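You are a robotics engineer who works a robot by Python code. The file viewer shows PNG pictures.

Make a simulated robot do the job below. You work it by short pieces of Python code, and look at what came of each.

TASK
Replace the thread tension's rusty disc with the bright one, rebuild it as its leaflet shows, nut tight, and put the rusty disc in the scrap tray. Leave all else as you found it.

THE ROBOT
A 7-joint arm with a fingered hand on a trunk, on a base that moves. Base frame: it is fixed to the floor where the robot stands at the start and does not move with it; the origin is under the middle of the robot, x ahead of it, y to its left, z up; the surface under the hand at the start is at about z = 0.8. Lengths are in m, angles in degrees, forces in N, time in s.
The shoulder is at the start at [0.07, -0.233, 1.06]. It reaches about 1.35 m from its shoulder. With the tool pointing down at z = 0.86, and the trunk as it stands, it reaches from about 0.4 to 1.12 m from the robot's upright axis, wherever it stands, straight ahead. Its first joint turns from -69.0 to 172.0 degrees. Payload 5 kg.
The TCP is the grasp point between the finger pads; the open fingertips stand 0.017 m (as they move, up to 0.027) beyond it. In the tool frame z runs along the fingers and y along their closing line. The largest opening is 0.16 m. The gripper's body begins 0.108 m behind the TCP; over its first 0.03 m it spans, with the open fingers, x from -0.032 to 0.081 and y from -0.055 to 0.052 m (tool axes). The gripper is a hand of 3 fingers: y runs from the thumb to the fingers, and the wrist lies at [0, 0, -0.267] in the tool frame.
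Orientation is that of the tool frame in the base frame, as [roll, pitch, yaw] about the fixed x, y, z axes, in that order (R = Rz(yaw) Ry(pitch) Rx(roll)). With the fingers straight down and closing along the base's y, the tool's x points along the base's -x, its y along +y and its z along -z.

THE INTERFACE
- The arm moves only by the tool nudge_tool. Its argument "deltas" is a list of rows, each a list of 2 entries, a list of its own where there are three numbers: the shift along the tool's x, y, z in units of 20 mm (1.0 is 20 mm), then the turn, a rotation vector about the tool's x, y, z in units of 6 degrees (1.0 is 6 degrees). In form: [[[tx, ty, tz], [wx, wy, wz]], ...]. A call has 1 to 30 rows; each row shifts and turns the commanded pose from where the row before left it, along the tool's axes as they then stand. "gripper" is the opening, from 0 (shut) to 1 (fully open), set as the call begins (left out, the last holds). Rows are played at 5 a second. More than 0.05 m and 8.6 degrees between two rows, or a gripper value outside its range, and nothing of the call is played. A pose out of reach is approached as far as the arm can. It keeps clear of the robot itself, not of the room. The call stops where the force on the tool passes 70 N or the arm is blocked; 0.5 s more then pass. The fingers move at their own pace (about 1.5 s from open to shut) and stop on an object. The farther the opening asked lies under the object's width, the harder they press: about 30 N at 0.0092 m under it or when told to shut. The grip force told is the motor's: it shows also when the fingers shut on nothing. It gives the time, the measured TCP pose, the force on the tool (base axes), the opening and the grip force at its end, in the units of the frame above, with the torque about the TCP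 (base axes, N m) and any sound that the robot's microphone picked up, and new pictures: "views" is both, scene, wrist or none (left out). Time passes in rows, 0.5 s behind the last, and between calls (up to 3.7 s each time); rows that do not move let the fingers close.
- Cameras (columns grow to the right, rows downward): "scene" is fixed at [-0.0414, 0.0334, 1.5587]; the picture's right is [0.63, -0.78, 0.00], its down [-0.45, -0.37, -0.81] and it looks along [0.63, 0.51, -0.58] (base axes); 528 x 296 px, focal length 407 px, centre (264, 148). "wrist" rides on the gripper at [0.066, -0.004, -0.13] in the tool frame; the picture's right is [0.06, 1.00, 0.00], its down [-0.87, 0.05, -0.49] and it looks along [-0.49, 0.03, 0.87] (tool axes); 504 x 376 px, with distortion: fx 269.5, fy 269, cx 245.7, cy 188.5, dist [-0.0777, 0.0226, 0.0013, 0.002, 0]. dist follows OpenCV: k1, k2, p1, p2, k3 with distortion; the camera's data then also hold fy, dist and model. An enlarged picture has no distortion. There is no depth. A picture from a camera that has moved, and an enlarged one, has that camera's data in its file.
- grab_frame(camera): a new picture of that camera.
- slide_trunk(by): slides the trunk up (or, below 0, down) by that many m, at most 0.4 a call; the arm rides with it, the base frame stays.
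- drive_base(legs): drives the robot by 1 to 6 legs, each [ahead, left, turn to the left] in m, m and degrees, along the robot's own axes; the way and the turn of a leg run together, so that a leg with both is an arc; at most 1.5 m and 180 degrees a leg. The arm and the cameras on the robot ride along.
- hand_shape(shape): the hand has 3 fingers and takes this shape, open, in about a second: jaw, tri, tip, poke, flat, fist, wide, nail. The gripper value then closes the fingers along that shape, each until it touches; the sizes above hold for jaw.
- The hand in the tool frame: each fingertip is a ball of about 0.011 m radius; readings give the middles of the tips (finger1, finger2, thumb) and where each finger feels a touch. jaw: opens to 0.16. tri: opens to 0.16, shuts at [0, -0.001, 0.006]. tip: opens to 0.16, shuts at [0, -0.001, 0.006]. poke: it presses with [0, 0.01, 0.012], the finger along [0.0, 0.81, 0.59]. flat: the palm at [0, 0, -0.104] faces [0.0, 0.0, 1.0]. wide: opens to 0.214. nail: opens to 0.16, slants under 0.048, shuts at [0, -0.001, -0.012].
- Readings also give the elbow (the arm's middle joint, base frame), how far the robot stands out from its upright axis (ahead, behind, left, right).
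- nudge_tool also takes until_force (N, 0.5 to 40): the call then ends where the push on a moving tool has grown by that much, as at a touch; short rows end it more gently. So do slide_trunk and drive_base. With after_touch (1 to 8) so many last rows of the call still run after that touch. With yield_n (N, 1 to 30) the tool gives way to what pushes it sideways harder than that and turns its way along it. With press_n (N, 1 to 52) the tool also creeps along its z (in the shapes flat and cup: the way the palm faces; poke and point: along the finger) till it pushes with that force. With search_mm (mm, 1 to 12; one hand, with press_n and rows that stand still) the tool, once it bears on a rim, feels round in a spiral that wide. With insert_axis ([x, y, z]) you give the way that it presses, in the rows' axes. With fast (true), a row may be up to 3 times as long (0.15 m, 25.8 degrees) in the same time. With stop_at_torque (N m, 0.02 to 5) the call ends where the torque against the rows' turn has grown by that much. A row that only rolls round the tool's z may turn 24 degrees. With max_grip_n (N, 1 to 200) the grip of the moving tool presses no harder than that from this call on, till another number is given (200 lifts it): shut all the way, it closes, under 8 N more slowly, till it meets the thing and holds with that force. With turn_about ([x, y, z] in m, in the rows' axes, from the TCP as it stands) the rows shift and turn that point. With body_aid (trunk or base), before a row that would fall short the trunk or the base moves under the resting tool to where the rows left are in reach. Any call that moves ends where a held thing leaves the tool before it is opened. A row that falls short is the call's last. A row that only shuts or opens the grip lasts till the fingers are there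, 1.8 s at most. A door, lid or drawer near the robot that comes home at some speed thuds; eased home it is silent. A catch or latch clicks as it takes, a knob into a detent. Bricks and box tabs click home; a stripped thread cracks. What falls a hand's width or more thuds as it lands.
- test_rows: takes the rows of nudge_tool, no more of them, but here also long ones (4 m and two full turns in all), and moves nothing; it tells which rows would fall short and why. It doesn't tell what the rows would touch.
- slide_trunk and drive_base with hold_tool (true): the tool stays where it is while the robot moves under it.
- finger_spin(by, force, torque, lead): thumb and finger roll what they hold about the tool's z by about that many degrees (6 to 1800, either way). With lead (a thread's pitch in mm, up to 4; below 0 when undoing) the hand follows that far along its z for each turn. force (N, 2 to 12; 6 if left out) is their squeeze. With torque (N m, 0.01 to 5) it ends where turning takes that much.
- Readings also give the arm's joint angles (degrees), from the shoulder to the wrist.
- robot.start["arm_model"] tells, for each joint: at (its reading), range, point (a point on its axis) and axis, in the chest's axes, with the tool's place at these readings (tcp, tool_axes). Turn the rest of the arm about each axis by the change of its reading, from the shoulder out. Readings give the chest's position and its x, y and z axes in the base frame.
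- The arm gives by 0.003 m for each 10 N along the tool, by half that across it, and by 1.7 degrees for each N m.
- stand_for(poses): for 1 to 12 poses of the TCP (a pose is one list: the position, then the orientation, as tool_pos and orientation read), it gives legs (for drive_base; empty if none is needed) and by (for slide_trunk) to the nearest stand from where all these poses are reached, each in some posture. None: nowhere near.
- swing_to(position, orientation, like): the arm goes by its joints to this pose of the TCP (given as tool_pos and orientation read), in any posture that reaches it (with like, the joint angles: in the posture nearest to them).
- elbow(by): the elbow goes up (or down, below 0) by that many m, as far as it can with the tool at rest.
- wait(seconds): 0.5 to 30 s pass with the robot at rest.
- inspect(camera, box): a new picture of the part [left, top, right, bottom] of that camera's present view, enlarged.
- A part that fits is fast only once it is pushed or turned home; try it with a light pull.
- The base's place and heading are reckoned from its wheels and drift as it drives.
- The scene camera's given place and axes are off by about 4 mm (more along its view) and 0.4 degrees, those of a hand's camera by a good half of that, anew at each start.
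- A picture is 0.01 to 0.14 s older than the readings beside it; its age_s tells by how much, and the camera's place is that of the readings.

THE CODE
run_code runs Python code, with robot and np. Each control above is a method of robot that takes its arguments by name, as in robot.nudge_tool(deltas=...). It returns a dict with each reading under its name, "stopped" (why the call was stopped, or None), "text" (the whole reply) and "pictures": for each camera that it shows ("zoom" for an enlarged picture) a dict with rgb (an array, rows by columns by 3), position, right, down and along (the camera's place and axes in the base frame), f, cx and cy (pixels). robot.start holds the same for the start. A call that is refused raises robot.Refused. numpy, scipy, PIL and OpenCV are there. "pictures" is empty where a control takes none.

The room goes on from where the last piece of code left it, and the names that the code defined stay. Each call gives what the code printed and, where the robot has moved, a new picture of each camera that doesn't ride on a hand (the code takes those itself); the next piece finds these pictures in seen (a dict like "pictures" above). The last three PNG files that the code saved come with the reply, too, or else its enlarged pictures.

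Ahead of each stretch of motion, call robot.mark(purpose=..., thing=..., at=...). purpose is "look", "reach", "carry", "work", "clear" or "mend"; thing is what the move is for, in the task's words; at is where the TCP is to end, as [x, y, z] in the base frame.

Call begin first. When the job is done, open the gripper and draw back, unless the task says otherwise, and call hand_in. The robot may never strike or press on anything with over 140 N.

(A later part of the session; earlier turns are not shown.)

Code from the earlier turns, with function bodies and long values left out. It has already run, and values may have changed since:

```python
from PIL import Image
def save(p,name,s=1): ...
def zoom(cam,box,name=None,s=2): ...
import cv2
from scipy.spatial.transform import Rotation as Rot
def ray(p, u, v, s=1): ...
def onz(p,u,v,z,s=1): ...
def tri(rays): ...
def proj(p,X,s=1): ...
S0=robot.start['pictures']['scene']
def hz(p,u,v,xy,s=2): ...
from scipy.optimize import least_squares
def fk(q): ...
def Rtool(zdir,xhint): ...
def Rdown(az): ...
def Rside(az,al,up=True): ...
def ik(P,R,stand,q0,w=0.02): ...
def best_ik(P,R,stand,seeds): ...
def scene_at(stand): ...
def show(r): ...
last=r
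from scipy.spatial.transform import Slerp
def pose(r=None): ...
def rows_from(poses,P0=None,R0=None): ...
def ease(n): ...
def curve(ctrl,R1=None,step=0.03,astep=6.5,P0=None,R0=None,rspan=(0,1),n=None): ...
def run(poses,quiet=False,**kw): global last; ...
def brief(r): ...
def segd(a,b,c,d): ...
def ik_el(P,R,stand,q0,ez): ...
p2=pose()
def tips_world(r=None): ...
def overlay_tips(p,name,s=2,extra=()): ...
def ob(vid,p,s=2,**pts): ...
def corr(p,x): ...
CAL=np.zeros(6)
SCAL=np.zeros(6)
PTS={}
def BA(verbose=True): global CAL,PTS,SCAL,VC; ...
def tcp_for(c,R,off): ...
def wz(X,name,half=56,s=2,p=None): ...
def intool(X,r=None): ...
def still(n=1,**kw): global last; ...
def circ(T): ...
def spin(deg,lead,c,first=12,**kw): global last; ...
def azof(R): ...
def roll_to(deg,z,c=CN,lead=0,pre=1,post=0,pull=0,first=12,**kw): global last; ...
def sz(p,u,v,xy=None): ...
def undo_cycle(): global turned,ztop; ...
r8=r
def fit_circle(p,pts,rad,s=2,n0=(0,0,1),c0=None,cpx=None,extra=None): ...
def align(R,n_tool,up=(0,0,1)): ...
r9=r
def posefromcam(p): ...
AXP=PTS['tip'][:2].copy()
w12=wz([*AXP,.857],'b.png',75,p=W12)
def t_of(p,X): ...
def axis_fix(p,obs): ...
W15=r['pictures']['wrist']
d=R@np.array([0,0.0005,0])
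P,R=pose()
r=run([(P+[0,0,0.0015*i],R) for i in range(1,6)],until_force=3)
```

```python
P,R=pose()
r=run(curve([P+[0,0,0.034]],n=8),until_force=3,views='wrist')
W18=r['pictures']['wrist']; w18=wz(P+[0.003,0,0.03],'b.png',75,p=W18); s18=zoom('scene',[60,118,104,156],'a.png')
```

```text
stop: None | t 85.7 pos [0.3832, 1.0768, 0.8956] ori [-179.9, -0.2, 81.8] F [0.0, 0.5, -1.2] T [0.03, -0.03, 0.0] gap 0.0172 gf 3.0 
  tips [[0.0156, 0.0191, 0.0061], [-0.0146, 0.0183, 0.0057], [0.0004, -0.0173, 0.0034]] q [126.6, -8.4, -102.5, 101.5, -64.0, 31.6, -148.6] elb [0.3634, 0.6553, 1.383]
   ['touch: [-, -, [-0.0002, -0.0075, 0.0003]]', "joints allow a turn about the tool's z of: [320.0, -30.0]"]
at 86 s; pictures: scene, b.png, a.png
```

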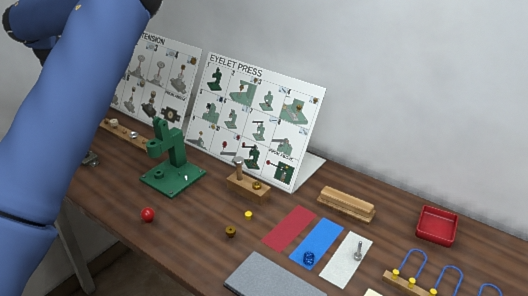

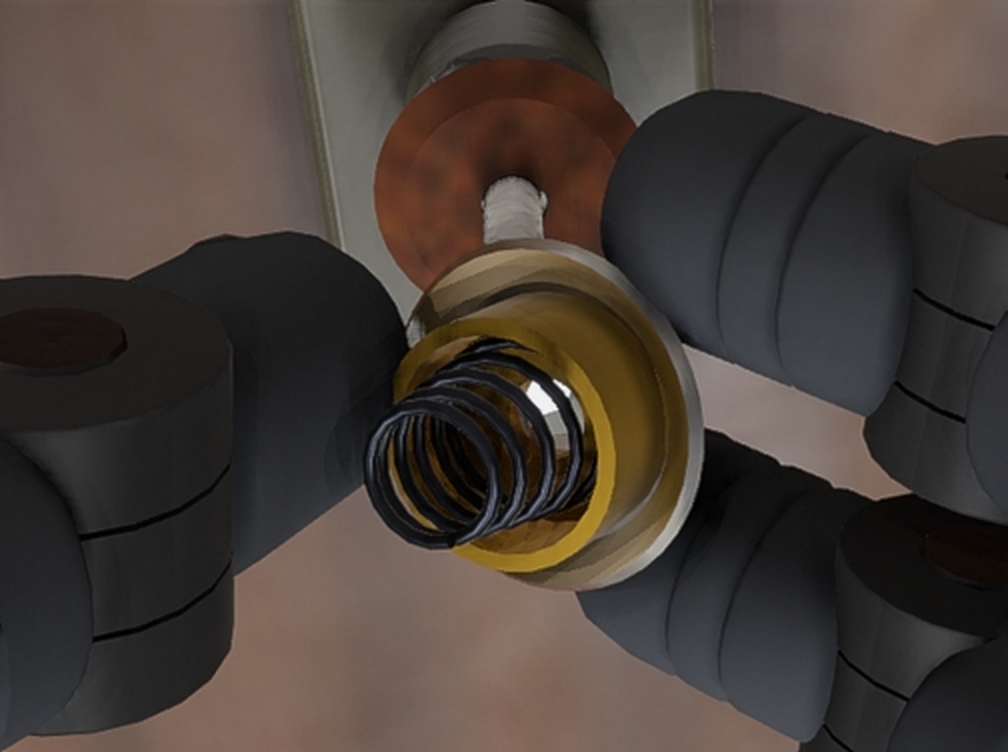

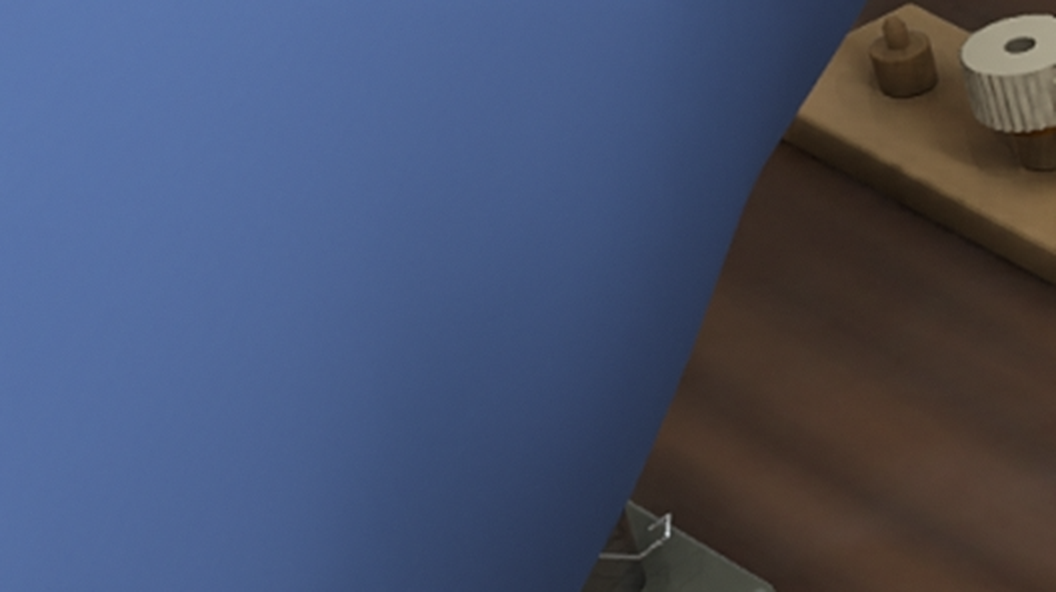

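```python
W19=robot.grab_frame(camera='wrist')['pictures']['wrist']; save(W19,'c.png',2)
w19=wz(P+[0.003,0,0.03],'b.png',50,p=W18)
```

```text
at 86 s; pictures: c.png, b.png
```

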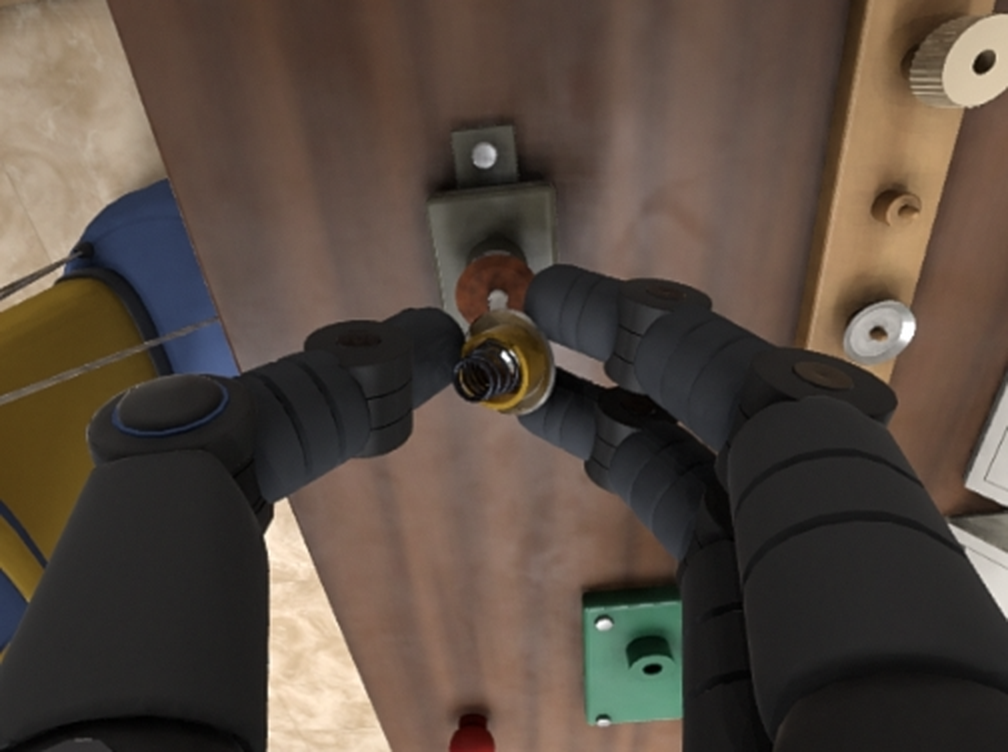

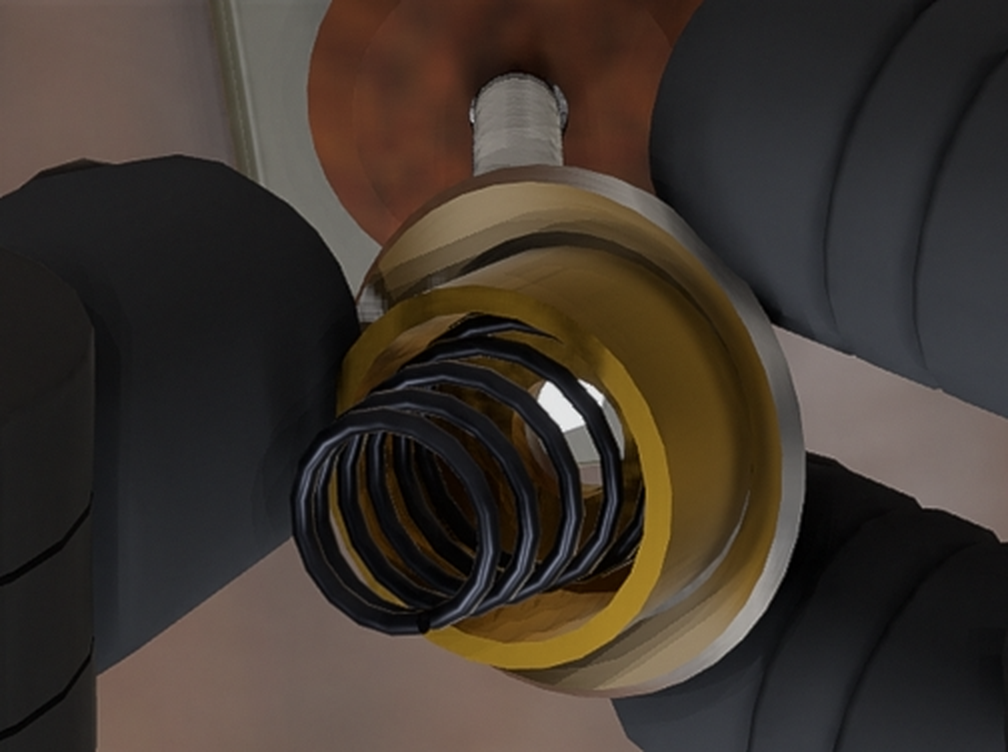

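```python
w19c=corr(w19,CAL); P,R=pose(); c0=P+R@np.array([0,0.003,-0.005]); n0=R@np.array([0,-.5,-.87])
cd,nd,e=fit_circle(w19c,[(545,180),(470,190),(410,235),(372,300),(620,202),(700,265),(755,350),(780,450),(770,550),(725,635),(610,695),(520,678)],0.0141,n0=n0,c0=c0); print('rim',cd,nd,e,t_of(w19,cd),R.T@nd)
cc,nc,e=fit_circle(w19c,[(470,287),(400,305),(350,355),(560,318),(630,390),(670,480),(668,560),(625,640),(540,668),(460,648),(338,400)],0.01016,n0=n0,c0=c0+n0*.009); print('cup',cc,nc,e,t_of(w19,cc),R.T@nc)
cs,ns,e=fit_circle(w19c,[(392,408),(293,505),(420,635),(500,525),(318,440),(470,440),(325,595),(485,595)],0.0059,n0=n0,c0=c0+n0*.016); print('spring',cs,ns,e,t_of(w19,cs),R.T@ns)
print('tip',PTS['tip'],intool(PTS['tip']),proj(w19c,PTS['tip'],2), 'seat px',proj(w19c,[*AXP,.8482],2))
o,d=ray(w19c,519,112,2); print('rusty centre',o+d*(0.8482-o[2])/d[2])
```

```text
rim [0.3879 1.0742 0.8955] [-0.5916  0.2243  0.7744] 0.6204332446895051 [-0.0013  0.0044 -0.0011] [ 0.1403 -0.6189 -0.7728]
cup [0.385  1.0769 0.9045] [-0.5406  0.1219  0.8324] 0.622888145624035 [ 0.001   0.0011 -0.0101] [ 0.0464 -0.5539 -0.8313]
spring [0.3797 1.075  0.9044] [-0.3833  0.3364  0.8602] 0.8818059721969795 [-0.0016 -0.0038 -0.01  ] [ 0.2813 -0.4289 -0.8585]
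tip [0.3861 1.077  0.8797] [0.0005 0.0029 0.0159] [515.8802 273.3081] seat px [512.4295  81.1255]
rusty centre [0.3864 1.0747 0.8482]
at 86 s; pictures: none, as the robot has not moved
```

```python
robot.mark(purpose='mend',thing='upper disc with cup and spring',at=[0.382,1.077,0.885])
P,R=pose(); nS=np.array([0.06,-0.56,-0.826]); hS=np.array([-0.0005,0.0062,0.0008])
R1=align(R,nS); H=P+R@hS; H1=np.r_[AXP,H[2]-0.002]
sl=Slerp([0,1],Rot.from_matrix([R,R1]))
pp=[(H+(H1-H)*s-sl(s).as_matrix()@hS,sl(s).as_matrix()) for s in ease(8)]
t=robot.test_rows(deltas=rows_from(pp)); print(t['text'])
if 'every row' in t['text']:
    r=run(pp,views='wrist'); W20=r['pictures']['wrist']; w20=wz(P+[0.003,0,0.0],'b.png',60,p=W18); s20=zoom('scene',[60,118,104,156],'a.png')
```

```text
every row is in reach
fingertips at the last pose, as now bent (base frame): [[0.397, 1.092, 0.882], [0.391, 1.062, 0.882], [0.365, 1.081, 0.904]]
stop: None | t 87.8 pos [0.3823, 1.078, 0.8966] ori [-145.7, -3.2, 80.9] F [0.4, -0.7, 0.5] T [0.01, 0.01, 0.03] gap 0.0172 gf 3.5 
  tips [[0.0156, 0.0191, 0.0061], [-0.0146, 0.0183, 0.0057], [0.0004, -0.0173, 0.0034]] q [113.7, -2.5, -102.3, 90.0, -59.9, 55.6, -158.2] elb [0.4306, 0.5989, 1.2788]
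   ["joints allow a turn about the tool's z of: [340.0, -60.0]"]
at 88 s; pictures: scene, b.png, a.png
```

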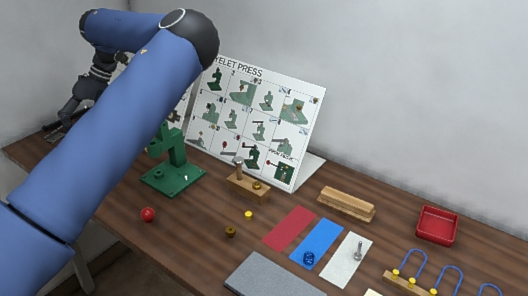

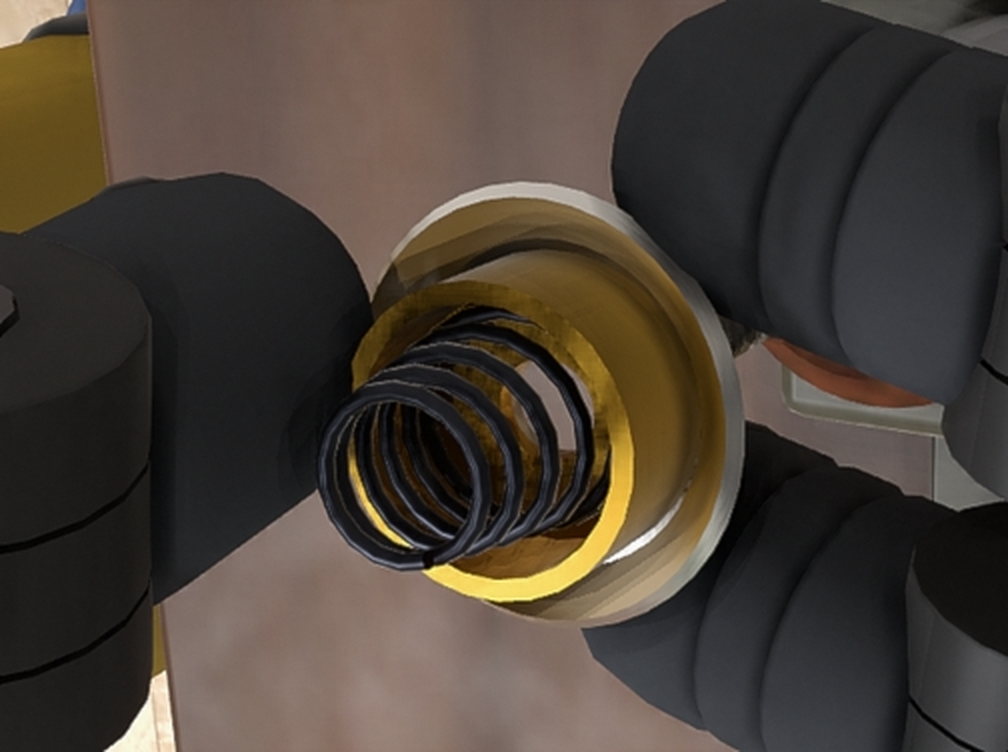

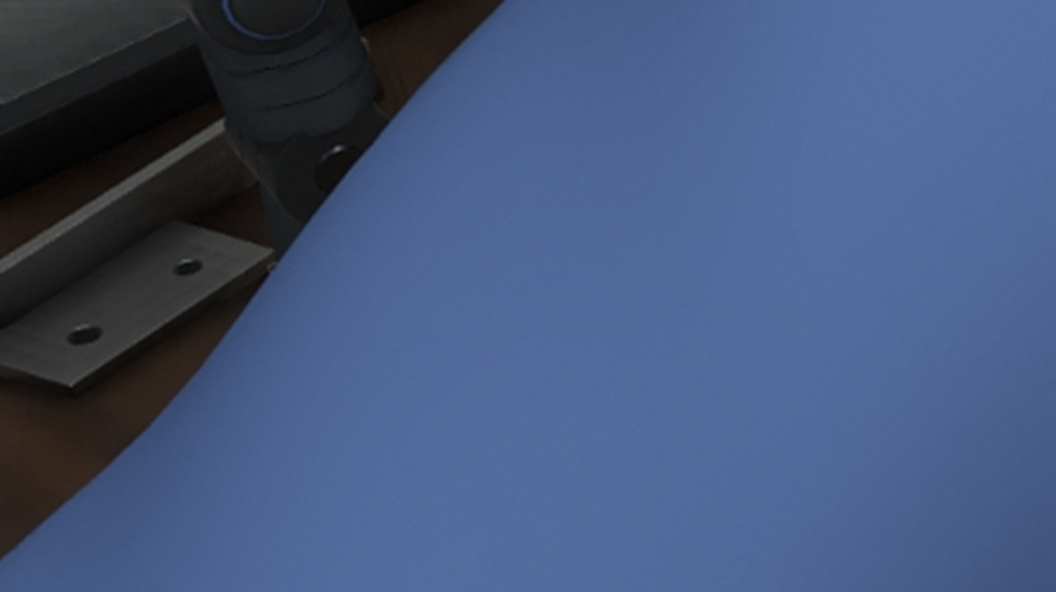

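```python
def stand_now():
    c=last['chest position']; return (c[0],c[1],0,c[2]-1.0586)
def sight(P,R,ezs,q=None,X=None):
    q=np.array(last['joint angles']) if q is None else q; X=np.array(P if X is None else X); Sp=corr(S0,SCAL)['position']
    for ez in ezs:
        q,e,m,pts=ik_el(P,R,stand_now(),q,ez)
        a,b=pts[1],pts[3]; n=np.cross(b-a,X-Sp); n/=np.linalg.norm(n)
        print(ez,round(e,2),round(m),q.round(),pts[3],'sight',round(float(n@(Sp-a)),3))
P,R=pose(); sight(P,R,[1.279,1.33,1.38,1.42,1.46,1.5])
print('ref'); sight(*pose(r8),[1.4915],q=np.array(r8['joint angles'])); sight(*pose(r9),[1.3177],q=np.array(r9['joint angles'])); sight(*p2,[1.4208],q=np.array([131.8,-7.8,-103.5,100.8,-61.4,36.7,52.8]),X=[.386,1.077,.86])
```

```text
1.279 0.0 14 [ 114.   -2. -103.   90.  -59.   56. -158.] [0.4348 0.5997 1.279 ] sight 0.041
1.33 0.0 20 [ 120.   -3. -112.   92.  -42.   60. -149.] [0.4092 0.607  1.33  ] sight 0.014
1.38 0.0 17 [ 127.   -6. -122.   94.  -20.   63. -137.] [0.3748 0.627  1.38  ] sight -0.019
1.42 0.0 12 [ 133.  -11. -135.   94.    8.   64. -120.] [0.333  0.6694 1.42  ] sight -0.057
1.46 0.0 -1 [ 139.  -19. -148.   92.   40.   61. -102.] [0.2873 0.7408 1.4363] sight -0.099
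1.5 0.01 -1 [ 139.  -19. -148.   92.   40.   61. -102.] [0.2873 0.7408 1.4363] sight -0.099
ref
1.4915 0.0 10 [ 145.  -13. -120.  104.  -33.   42. -140.] [0.2448 0.6995 1.4915] sight -0.111
1.3177 0.0 0 [ 122.  -23. -118.   70.  -66.   43. -160.] [0.3551 0.7862 1.3177] sight -0.103
1.4208 0.0 15 [ 131.   -8. -104.  101.  -61.   37.   53.] [0.338  0.6499 1.4208] sight -0.061
at 88 s; pictures: none, as the robot has not moved
```

```python
W21=robot.grab_frame(camera='wrist')['pictures']['wrist']; save(W21,'c.png',2)
w21=zoom('wrist',[218,148,302,211],'a.png'); w21b=zoom('wrist',[250,110,390,215],'b.png')
for n in ['scrL','scrR','tip','p3','p4','wire']: print(n,proj(corr(W21,CAL),PTS[n],2))
```

```text
scrL [627.7668 182.2733]
scrR [623.8057 392.4602]
tip [535.6007 343.2693]
p3 [1314.167   324.6942]
p4 [1197.7094  525.4098]
wire [617.3615 379.0829]
at 88 s; pictures: c.png, a.png, b.png
```

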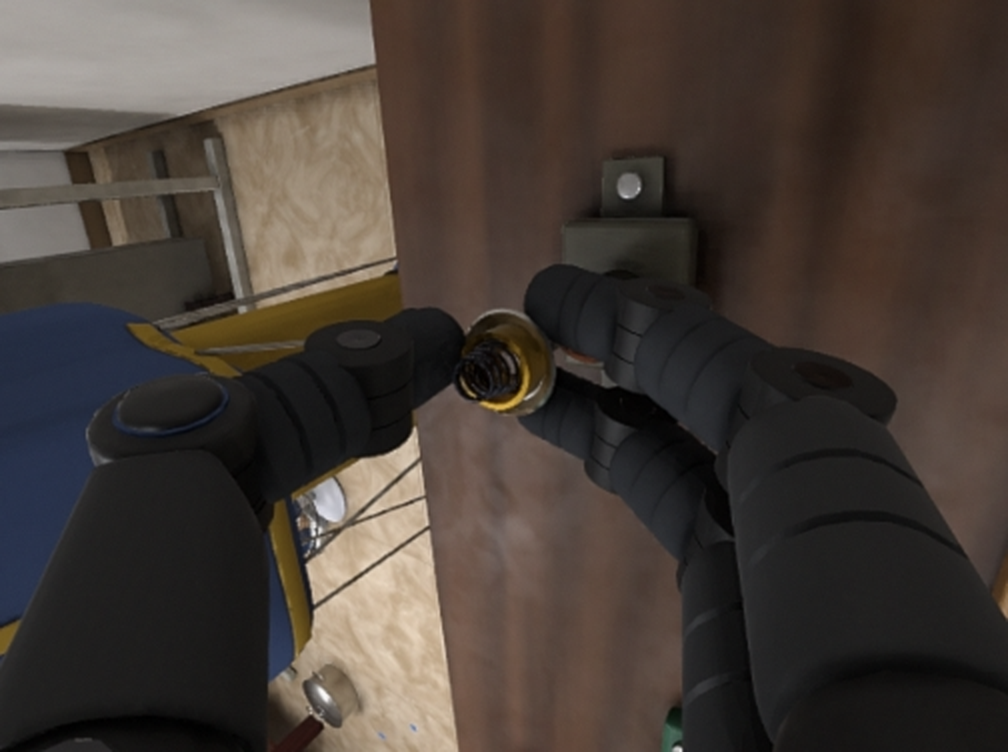

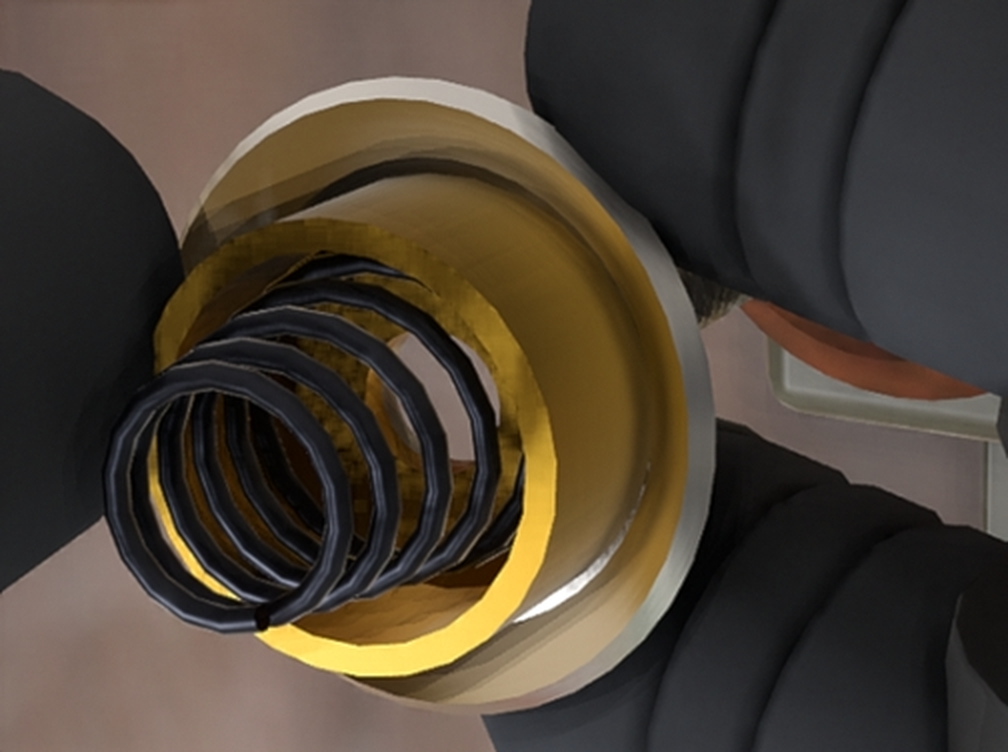

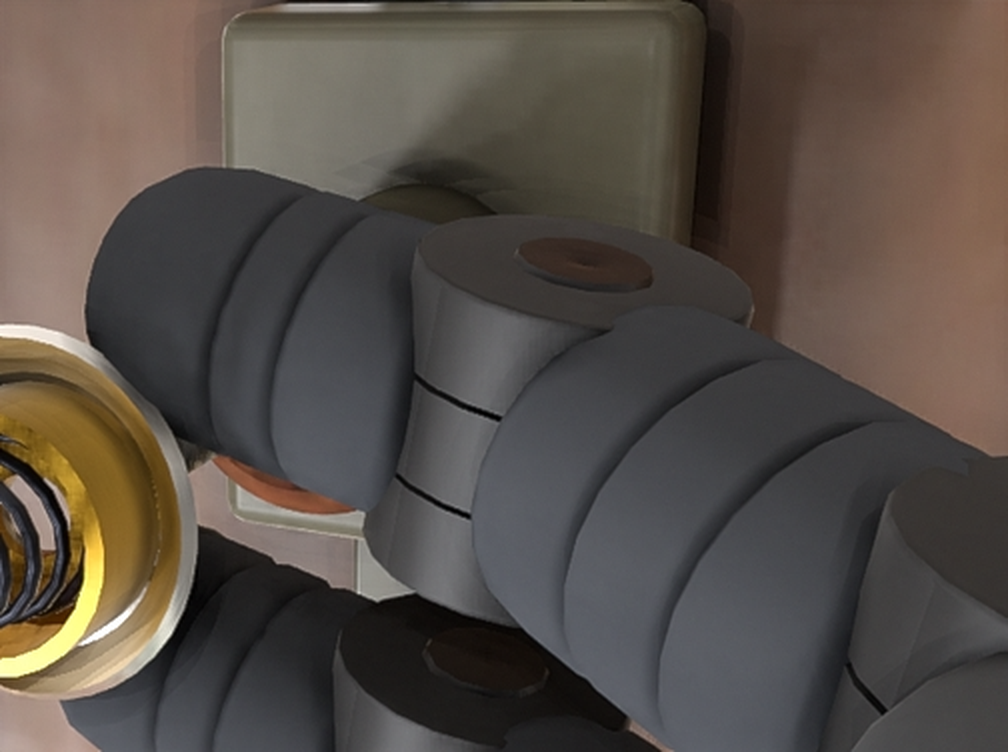

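```python
from scipy.ndimage import map_coordinates,gaussian_filter
def basis(n):
    n=np.array(n)/np.linalg.norm(n); a=np.cross(n,[0.2,0.9,0.1]);a/=np.linalg.norm(a);return a,np.cross(n,a)
def circ_px(pc,c,n,rad,N=120,s=2):
    a,b=basis(n); return np.array([proj(pc,c+rad*(a*np.cos(t)+b*np.sin(t)),s) for t in np.linspace(0,2*np.pi,N,endpoint=False)])
def draw(p,name,circles=(),marks=(),s=2,cal=None):
    pc=corr(p,CAL if cal is None else cal); im=cv2.resize(p['rgb'].astype('uint8'),None,fx=s,fy=s,interpolation=cv2.INTER_CUBIC).copy()
    for c,n,rad in circles:
        for u in circ_px(pc,np.array(c),n,rad,60,s): cv2.circle(im,(int(round(u[0])),int(round(u[1]))),1,(0,255,0),-1)
    for X in marks:
        u=proj(pc,X,s); cv2.drawMarker(im,(int(round(u[0])),int(round(u[1]))),(255,0,0),cv2.MARKER_CROSS,11,1)
    Image.fromarray(im).save(name)
w21c=corr(w21,CAL); P,R=pose()
cc,nc,e=fit_circle(w21c,[(325,219),(260,231),(200,262),(165,305),(153,365),(400,232),(470,273),(525,345),(550,415),(556,490),(543,560),(510,617),(455,660),(385,677),(320,667),(262,636)],0.01016,c0=np.r_[AXP,.905]); print('cup',cc,nc,e,t_of(w21,cc))
cd,nd,e=fit_circle(w21c,[(400,75),(330,86),(260,122),(210,177),(185,235),(480,92),(555,130),(640,212),(690,300),(714,390),(712,500),(680,590),(620,662),(550,702),(480,714),(410,708),(345,682)],0.01467,c0=np.r_[AXP,.896]); print('rim',cd,nd,e,t_of(w21,cd))
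w12c=corr(w12,CAL)
c,n,e=fit_circle(w12c,[(498,184),(328,345),(670,340),(378,230),(620,232),(372,450),(630,445)],0.01467,extra=[(w12c,*proj(w12c,[*AXP,.8503],2),2,0.00002)]); print('ref rim',c,n,e)
o,d=ray(w21c,440,395,2); print('aperture ray',[o+d*(z-o[2])/d[2] for z in (.896,.895,.894,.893)])
o,d=ray(corr(W21,CAL),628,185,2); print('screw',o+d*(PTS['scrL'][2]-o[2])/d[2],PTS['scrL'])
draw(w21,'a.png',[(cc,nc,.01016),(cd,nd,.01467),([*AXP,.8452],[0,0,1],.01467),([*AXP,.8797],[0,0,1],.002),([*AXP,.862],[0,0,1],.0029)],[cd-nd*0.002])
```

```text
cup [0.387  1.0762 0.9027] [0.0795 0.0912 0.9927] 1.1747531676768184 [ 0.0001  0.0012 -0.0081]
rim [0.386  1.0756 0.8949] [0.0085 0.0954 0.9954] 0.8467203433938079 [-0.0011  0.0048 -0.0013]
ref rim [0.386  1.0745 0.8455] [0.0504 0.1233 0.9911] 4.626261170342865
aperture ray [array([0.3876, 1.0767, 0.896 ]), array([0.387 , 1.0762, 0.895 ]), array([0.3863, 1.0758, 0.894 ]), array([0.3857, 1.0753, 0.893 ])]
screw [0.3847 1.1174 0.8085] [0.3845 1.1184 0.8085]
at 88 s; pictures: a.png
```

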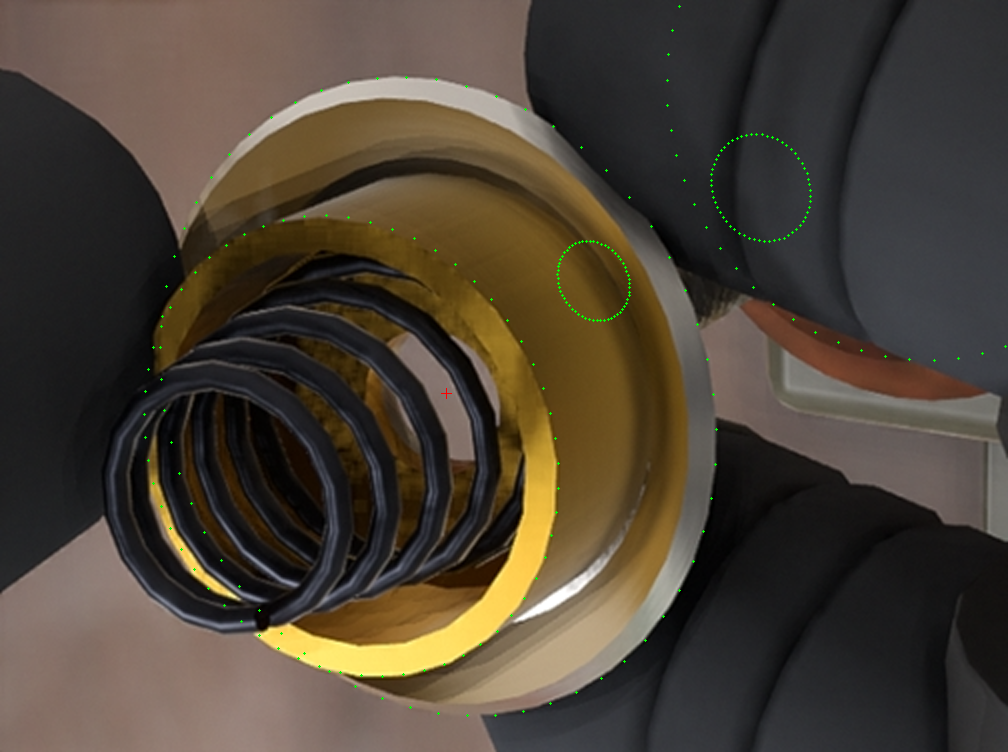

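```python
def rel(ds,Rs=None,**kw):
    """world-frame offsets from the present commanded pose"""
    P,R=pose(); return run([(P+np.array(d),R) for d in ds],**kw)
r=rel([np.array([0,-0.0009,-0.011])*s for s in ease(4)])
w22=zoom('wrist',[218,148,302,211],'a.png'); w22b=zoom('wrist',[250,60,390,215],'b.png')
```

```text
stop: None | t 88.8 pos [0.3814, 1.0767, 0.885] ori [-145.7, -3.3, 80.9] F [0.3, 0.5, -0.4] T [-0.01, 0.05, -0.04] gap 0.0172 gf 3.3 
  tips [[0.0156, 0.0191, 0.0061], [-0.0146, 0.0183, 0.0057], [0.0004, -0.0173, 0.0034]] q [113.0, -2.5, -102.8, 90.3, -59.5, 54.9, -158.1] elb [0.4335, 0.5983, 1.2719]
   ["joints allow a turn about the tool's z of: [340.0, -60.0]"]
at 89 s; pictures: scene, a.png, b.png
```

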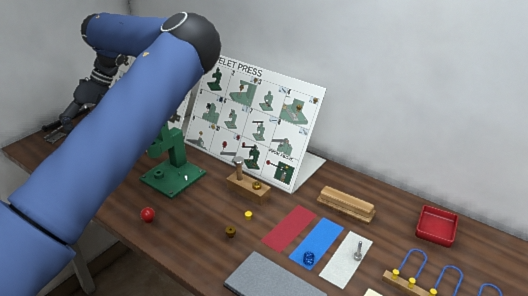

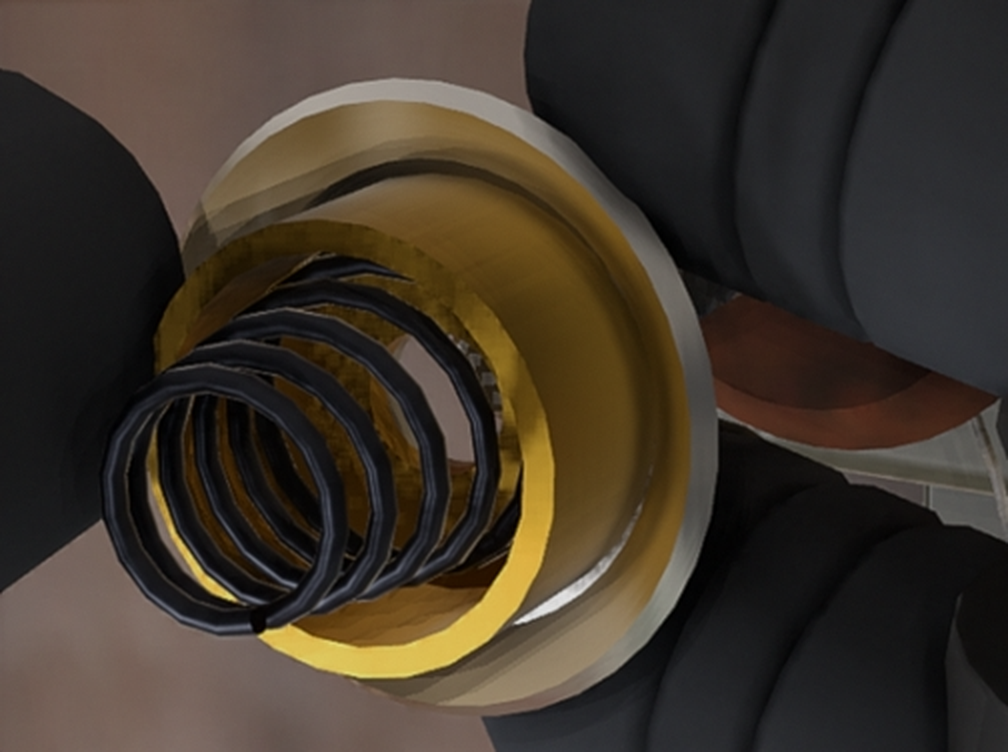

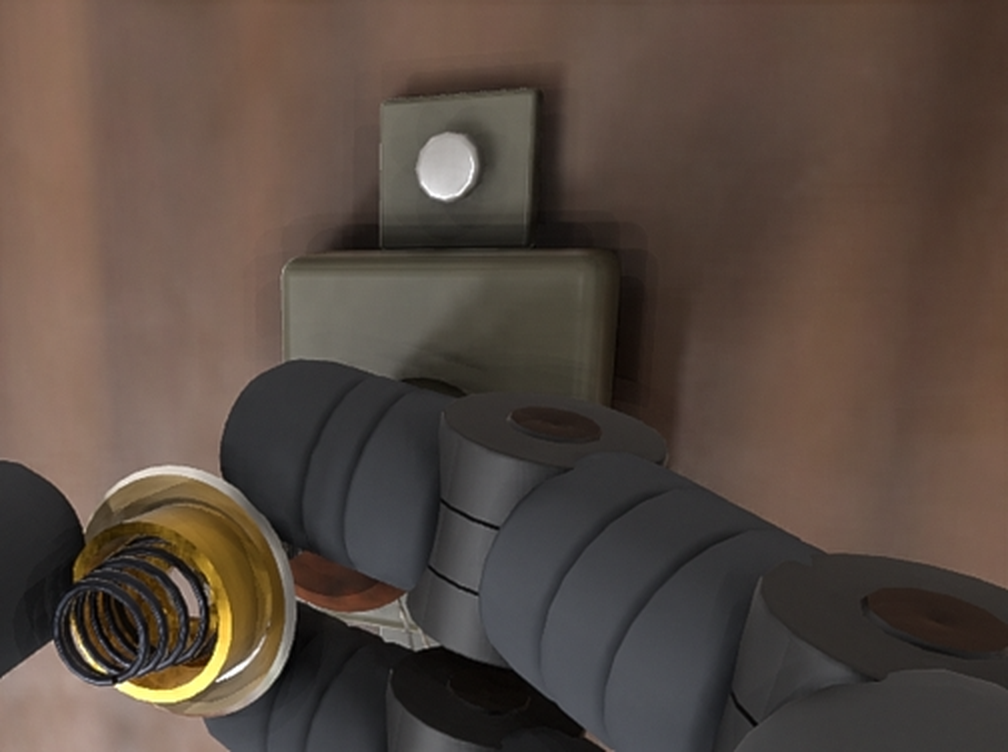

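```python
def fit_level(pc,sets,x0):
    """sets: (pts,z,rad) of level concentric circles -> xy"""
    def f(x):
        return np.concatenate([[np.linalg.norm(onz(pc,u,v,z,2)[:2]-x)-rad for u,v in pts] for pts,z,rad in sets])/1e-4
    s=least_squares(f,x0,x_scale=1e-3); return s.x,np.sqrt(np.mean(s.fun**2))
w19c=corr(w19,CAL)
print('w18 rusty',fit_level(corr(w18,CAL),[([(510,57),(420,92),(374,190),(395,255),(600,90),(636,125)],0.8452,0.01467)],AXP), onz(corr(w18,CAL),514,203,.8482,2))
w22c=corr(w22,CAL)
for rr in (0.0113,0.0118):
    print(fit_level(w22c,[([(720,412),(770,435),(850,449),(930,440),(990,403)],0.8452,0.01467),([(720,372),(770,402),(830,410),(890,398),(925,375)],0.8482,rr)],AXP))
A,e=fit_level(w22c,[([(720,412),(770,435),(850,449),(930,440),(990,403)],0.8452,0.01467)],AXP); print(A,e)
P,R=posefromcam(w22); hole=P+R@t_of(w21,[0.3860,1.0755,0.8935]); print('hole',hole)
print('screw',onz(corr(w22b,CAL),447,167,PTS['scrL'][2],2))
draw(w22,'a.png',[([*A,.8452],[0,0,1],.01467),([*A,.8797],[0,0,1],.002),([*A,.8772],[0,0,1],.0029),(hole,nd,0.0034)],[hole])
```

```text
w18 rusty (array([0.3864, 1.0745]), np.float64(1.7699370911894534)) [0.3864 1.0747 0.8482]
(array([0.3857, 1.0751]), np.float64(1.4736865319276793))
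(array([0.3857, 1.0753]), np.float64(3.1470007337704384))
[0.3855 1.075 ] 0.8146037729307173
hole [0.385  1.0752 0.8823]
screw [0.3844 1.1178 0.8085]
at 89 s; pictures: a.png
```

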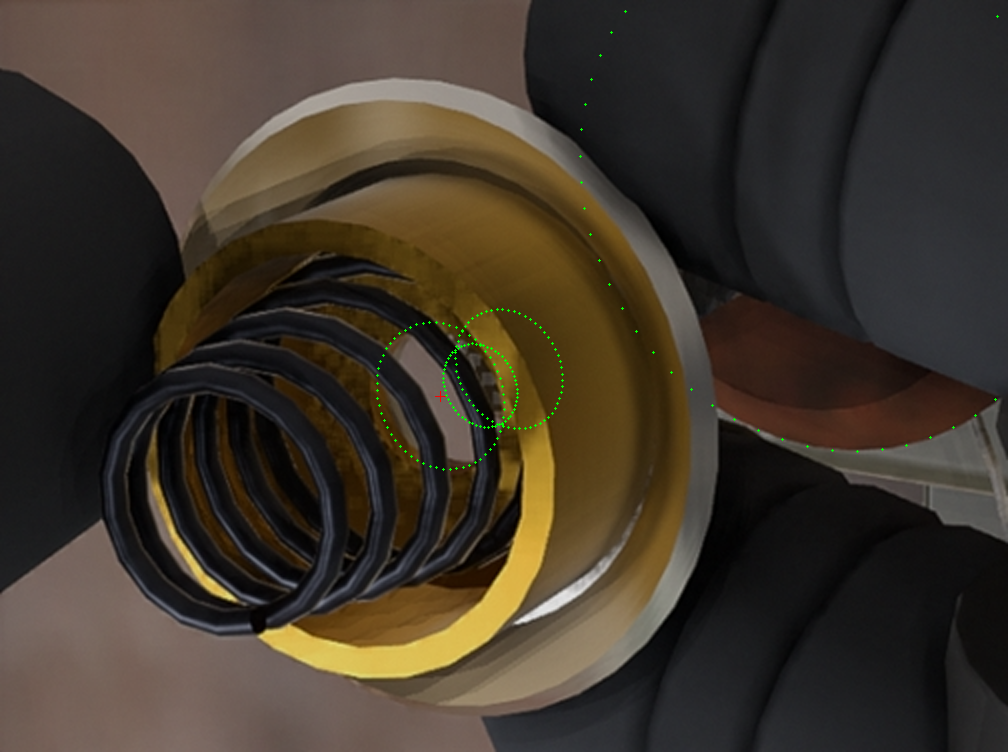

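```python
r=rel([[0.001,0.0003,-0.0005],[0.001,0.0003,-0.0022]])
w23=zoom('wrist',[218,148,302,211],'a.png')
w23c=corr(w23,CAL)
```

```text
stop: None | t 89.5 pos [0.3824, 1.078, 0.8835] ori [-145.7, -3.3, 80.9] F [0.3, -0.9, 0.0] T [-0.01, 0.02, 0.01] gap 0.0171 gf 2.6 
  tips [[0.0155, 0.0186, 0.0057], [-0.0146, 0.0183, 0.0057], [0.0004, -0.0173, 0.0034]] q [112.9, -2.6, -103.0, 90.1, -59.5, 54.9, -158.3] elb [0.4361, 0.5992, 1.2717]
   ["joints allow a turn about the tool's z of: [340.0, -60.0]"]
at 90 s; pictures: scene, a.png
```

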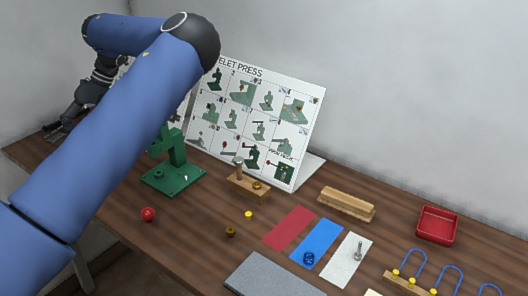

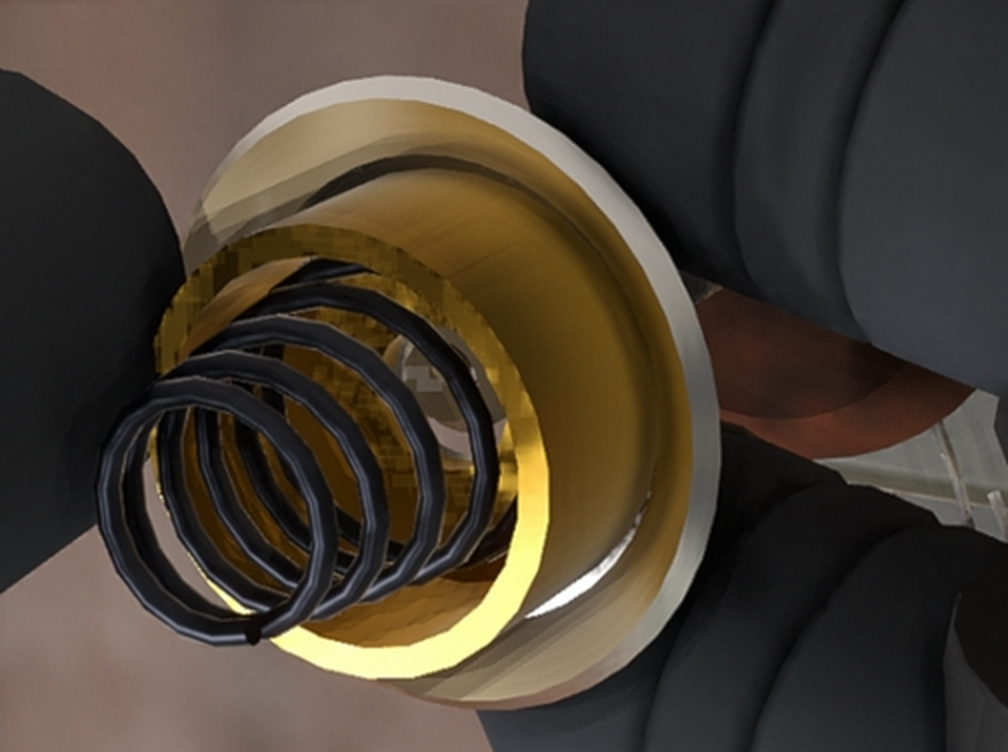

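```python
r=rel([[0.0,0.0003,-0.001],[0.0,0.0003,-0.002],[0,0.0003,-0.003]])
w24=zoom('wrist',[218,148,302,211],'a.png')
```

```text
stop: None | t 90.6 pos [0.3824, 1.0786, 0.8809] ori [-145.7, -3.3, 80.9] F [0.5, 0.0, -0.6] T [0.0, 0.04, -0.02] gap 0.0154 gf 0.0 
  tips [[0.0155, 0.0186, 0.0057], [-0.015, 0.0176, 0.0055], [0.0004, -0.0173, 0.0034]] q [112.8, -2.7, -103.1, 90.1, -59.4, 54.7, -158.4] elb [0.4356, 0.5963, 1.2689]
   ["joints allow a turn about the tool's z of: [340.0, -60.0]"]
at 91 s; pictures: scene, a.png
```

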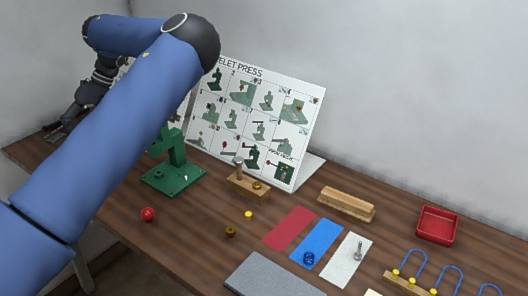

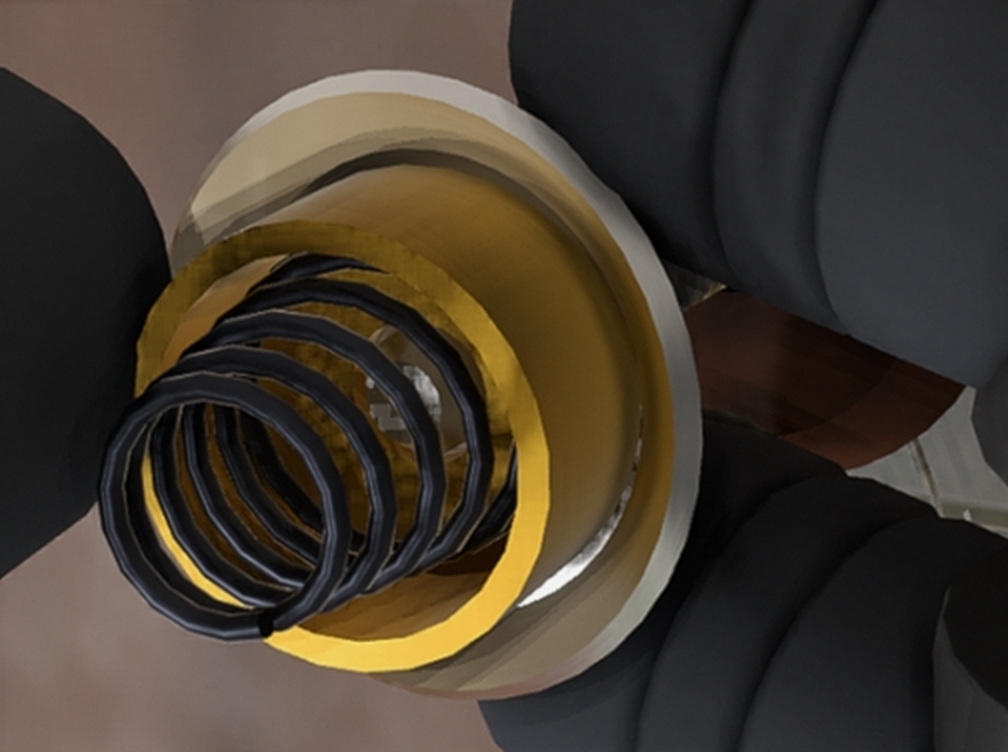

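```python
r=rel([[0.0,0.0,-0.0015],[0.0,0.0,-0.003],[0,0.0,-0.0045]],until_force=2.5)
w25=zoom('wrist',[208,140,312,218],'a.png')
```

```text
stop: stopped in row 1: the held thing left the tool; the commanded pose is now the measured one | t 92.3 pos [0.3825, 1.0787, 0.8809] ori [-145.7, -3.3, 80.9] F [-0.3, 0.5, -0.8] T [0.01, -0.03, 0.02] gap 0.014 gf 0.0 
  tips [[0.0155, 0.0186, 0.0057], [-0.015, 0.0176, 0.0055], [0.0003, -0.0203, 0.005]] q [112.8, -2.7, -103.1, 90.1, -59.4, 54.7, -158.4] elb [0.4356, 0.5963, 1.2689]
   ["joints allow a turn about the tool's z of: [340.0, -60.0]", 'stopped in row 1: the held thing left the tool; the commanded pose is now the measured one']
at 92 s; pictures: scene, a.png
```

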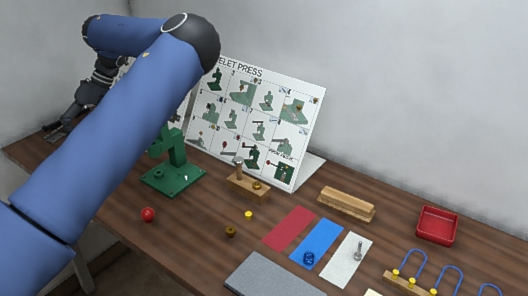

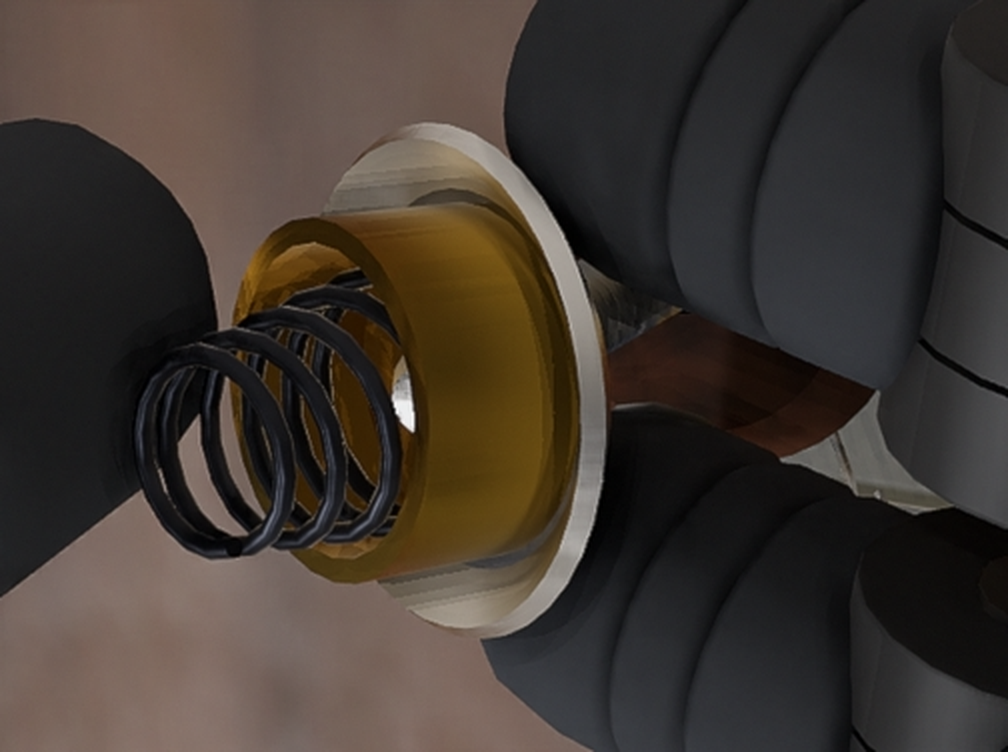

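```python
r=rel([[0.0,0.0,-0.0015],[0.0,0.0,-0.003],[0,0.0,-0.0045]])
w26=zoom('wrist',[208,140,312,218],'b.png')
r=rel([[0,0,0],[0,0,0.001],[0,0,0.002]],gripper=0.2)
w27=zoom('wrist',[200,110,360,230],'a.png')
```

```text
stop: None | t 93.2 pos [0.3825, 1.0794, 0.8768] ori [-145.7, -3.3, 80.9] F [-0.3, -0.3, -0.5] T [-0.01, 0.0, 0.0] gap 0.014 gf 0.0 
  tips [[0.0155, 0.0186, 0.0057], [-0.015, 0.0176, 0.0055], [0.0003, -0.0203, 0.005]] q [112.5, -2.8, -103.2, 90.1, -59.2, 54.4, -158.3] elb [0.4401, 0.6, 1.2632]
   ["joints allow a turn about the tool's z of: [340.0, -60.0]"]
stop: None | t 94.6 pos [0.3834, 1.0784, 0.8792] ori [-145.7, -3.3, 80.9] F [-0.3, -0.5, -0.6] T [-0.02, 0.0, 0.0] gap 0.0309 gf 0.0 
  tips [[0.0152, 0.0268, 0.0065], [-0.0151, 0.027, 0.0061], [-0.0002, -0.0276, 0.0049]] q [112.6, -2.7, -103.2, 90.0, -59.3, 54.6, -158.3] elb [0.4408, 0.5964, 1.267]
   ["joints allow a turn about the tool's z of: [340.0, -60.0]"]
at 95 s; pictures: scene, b.png, a.png
```

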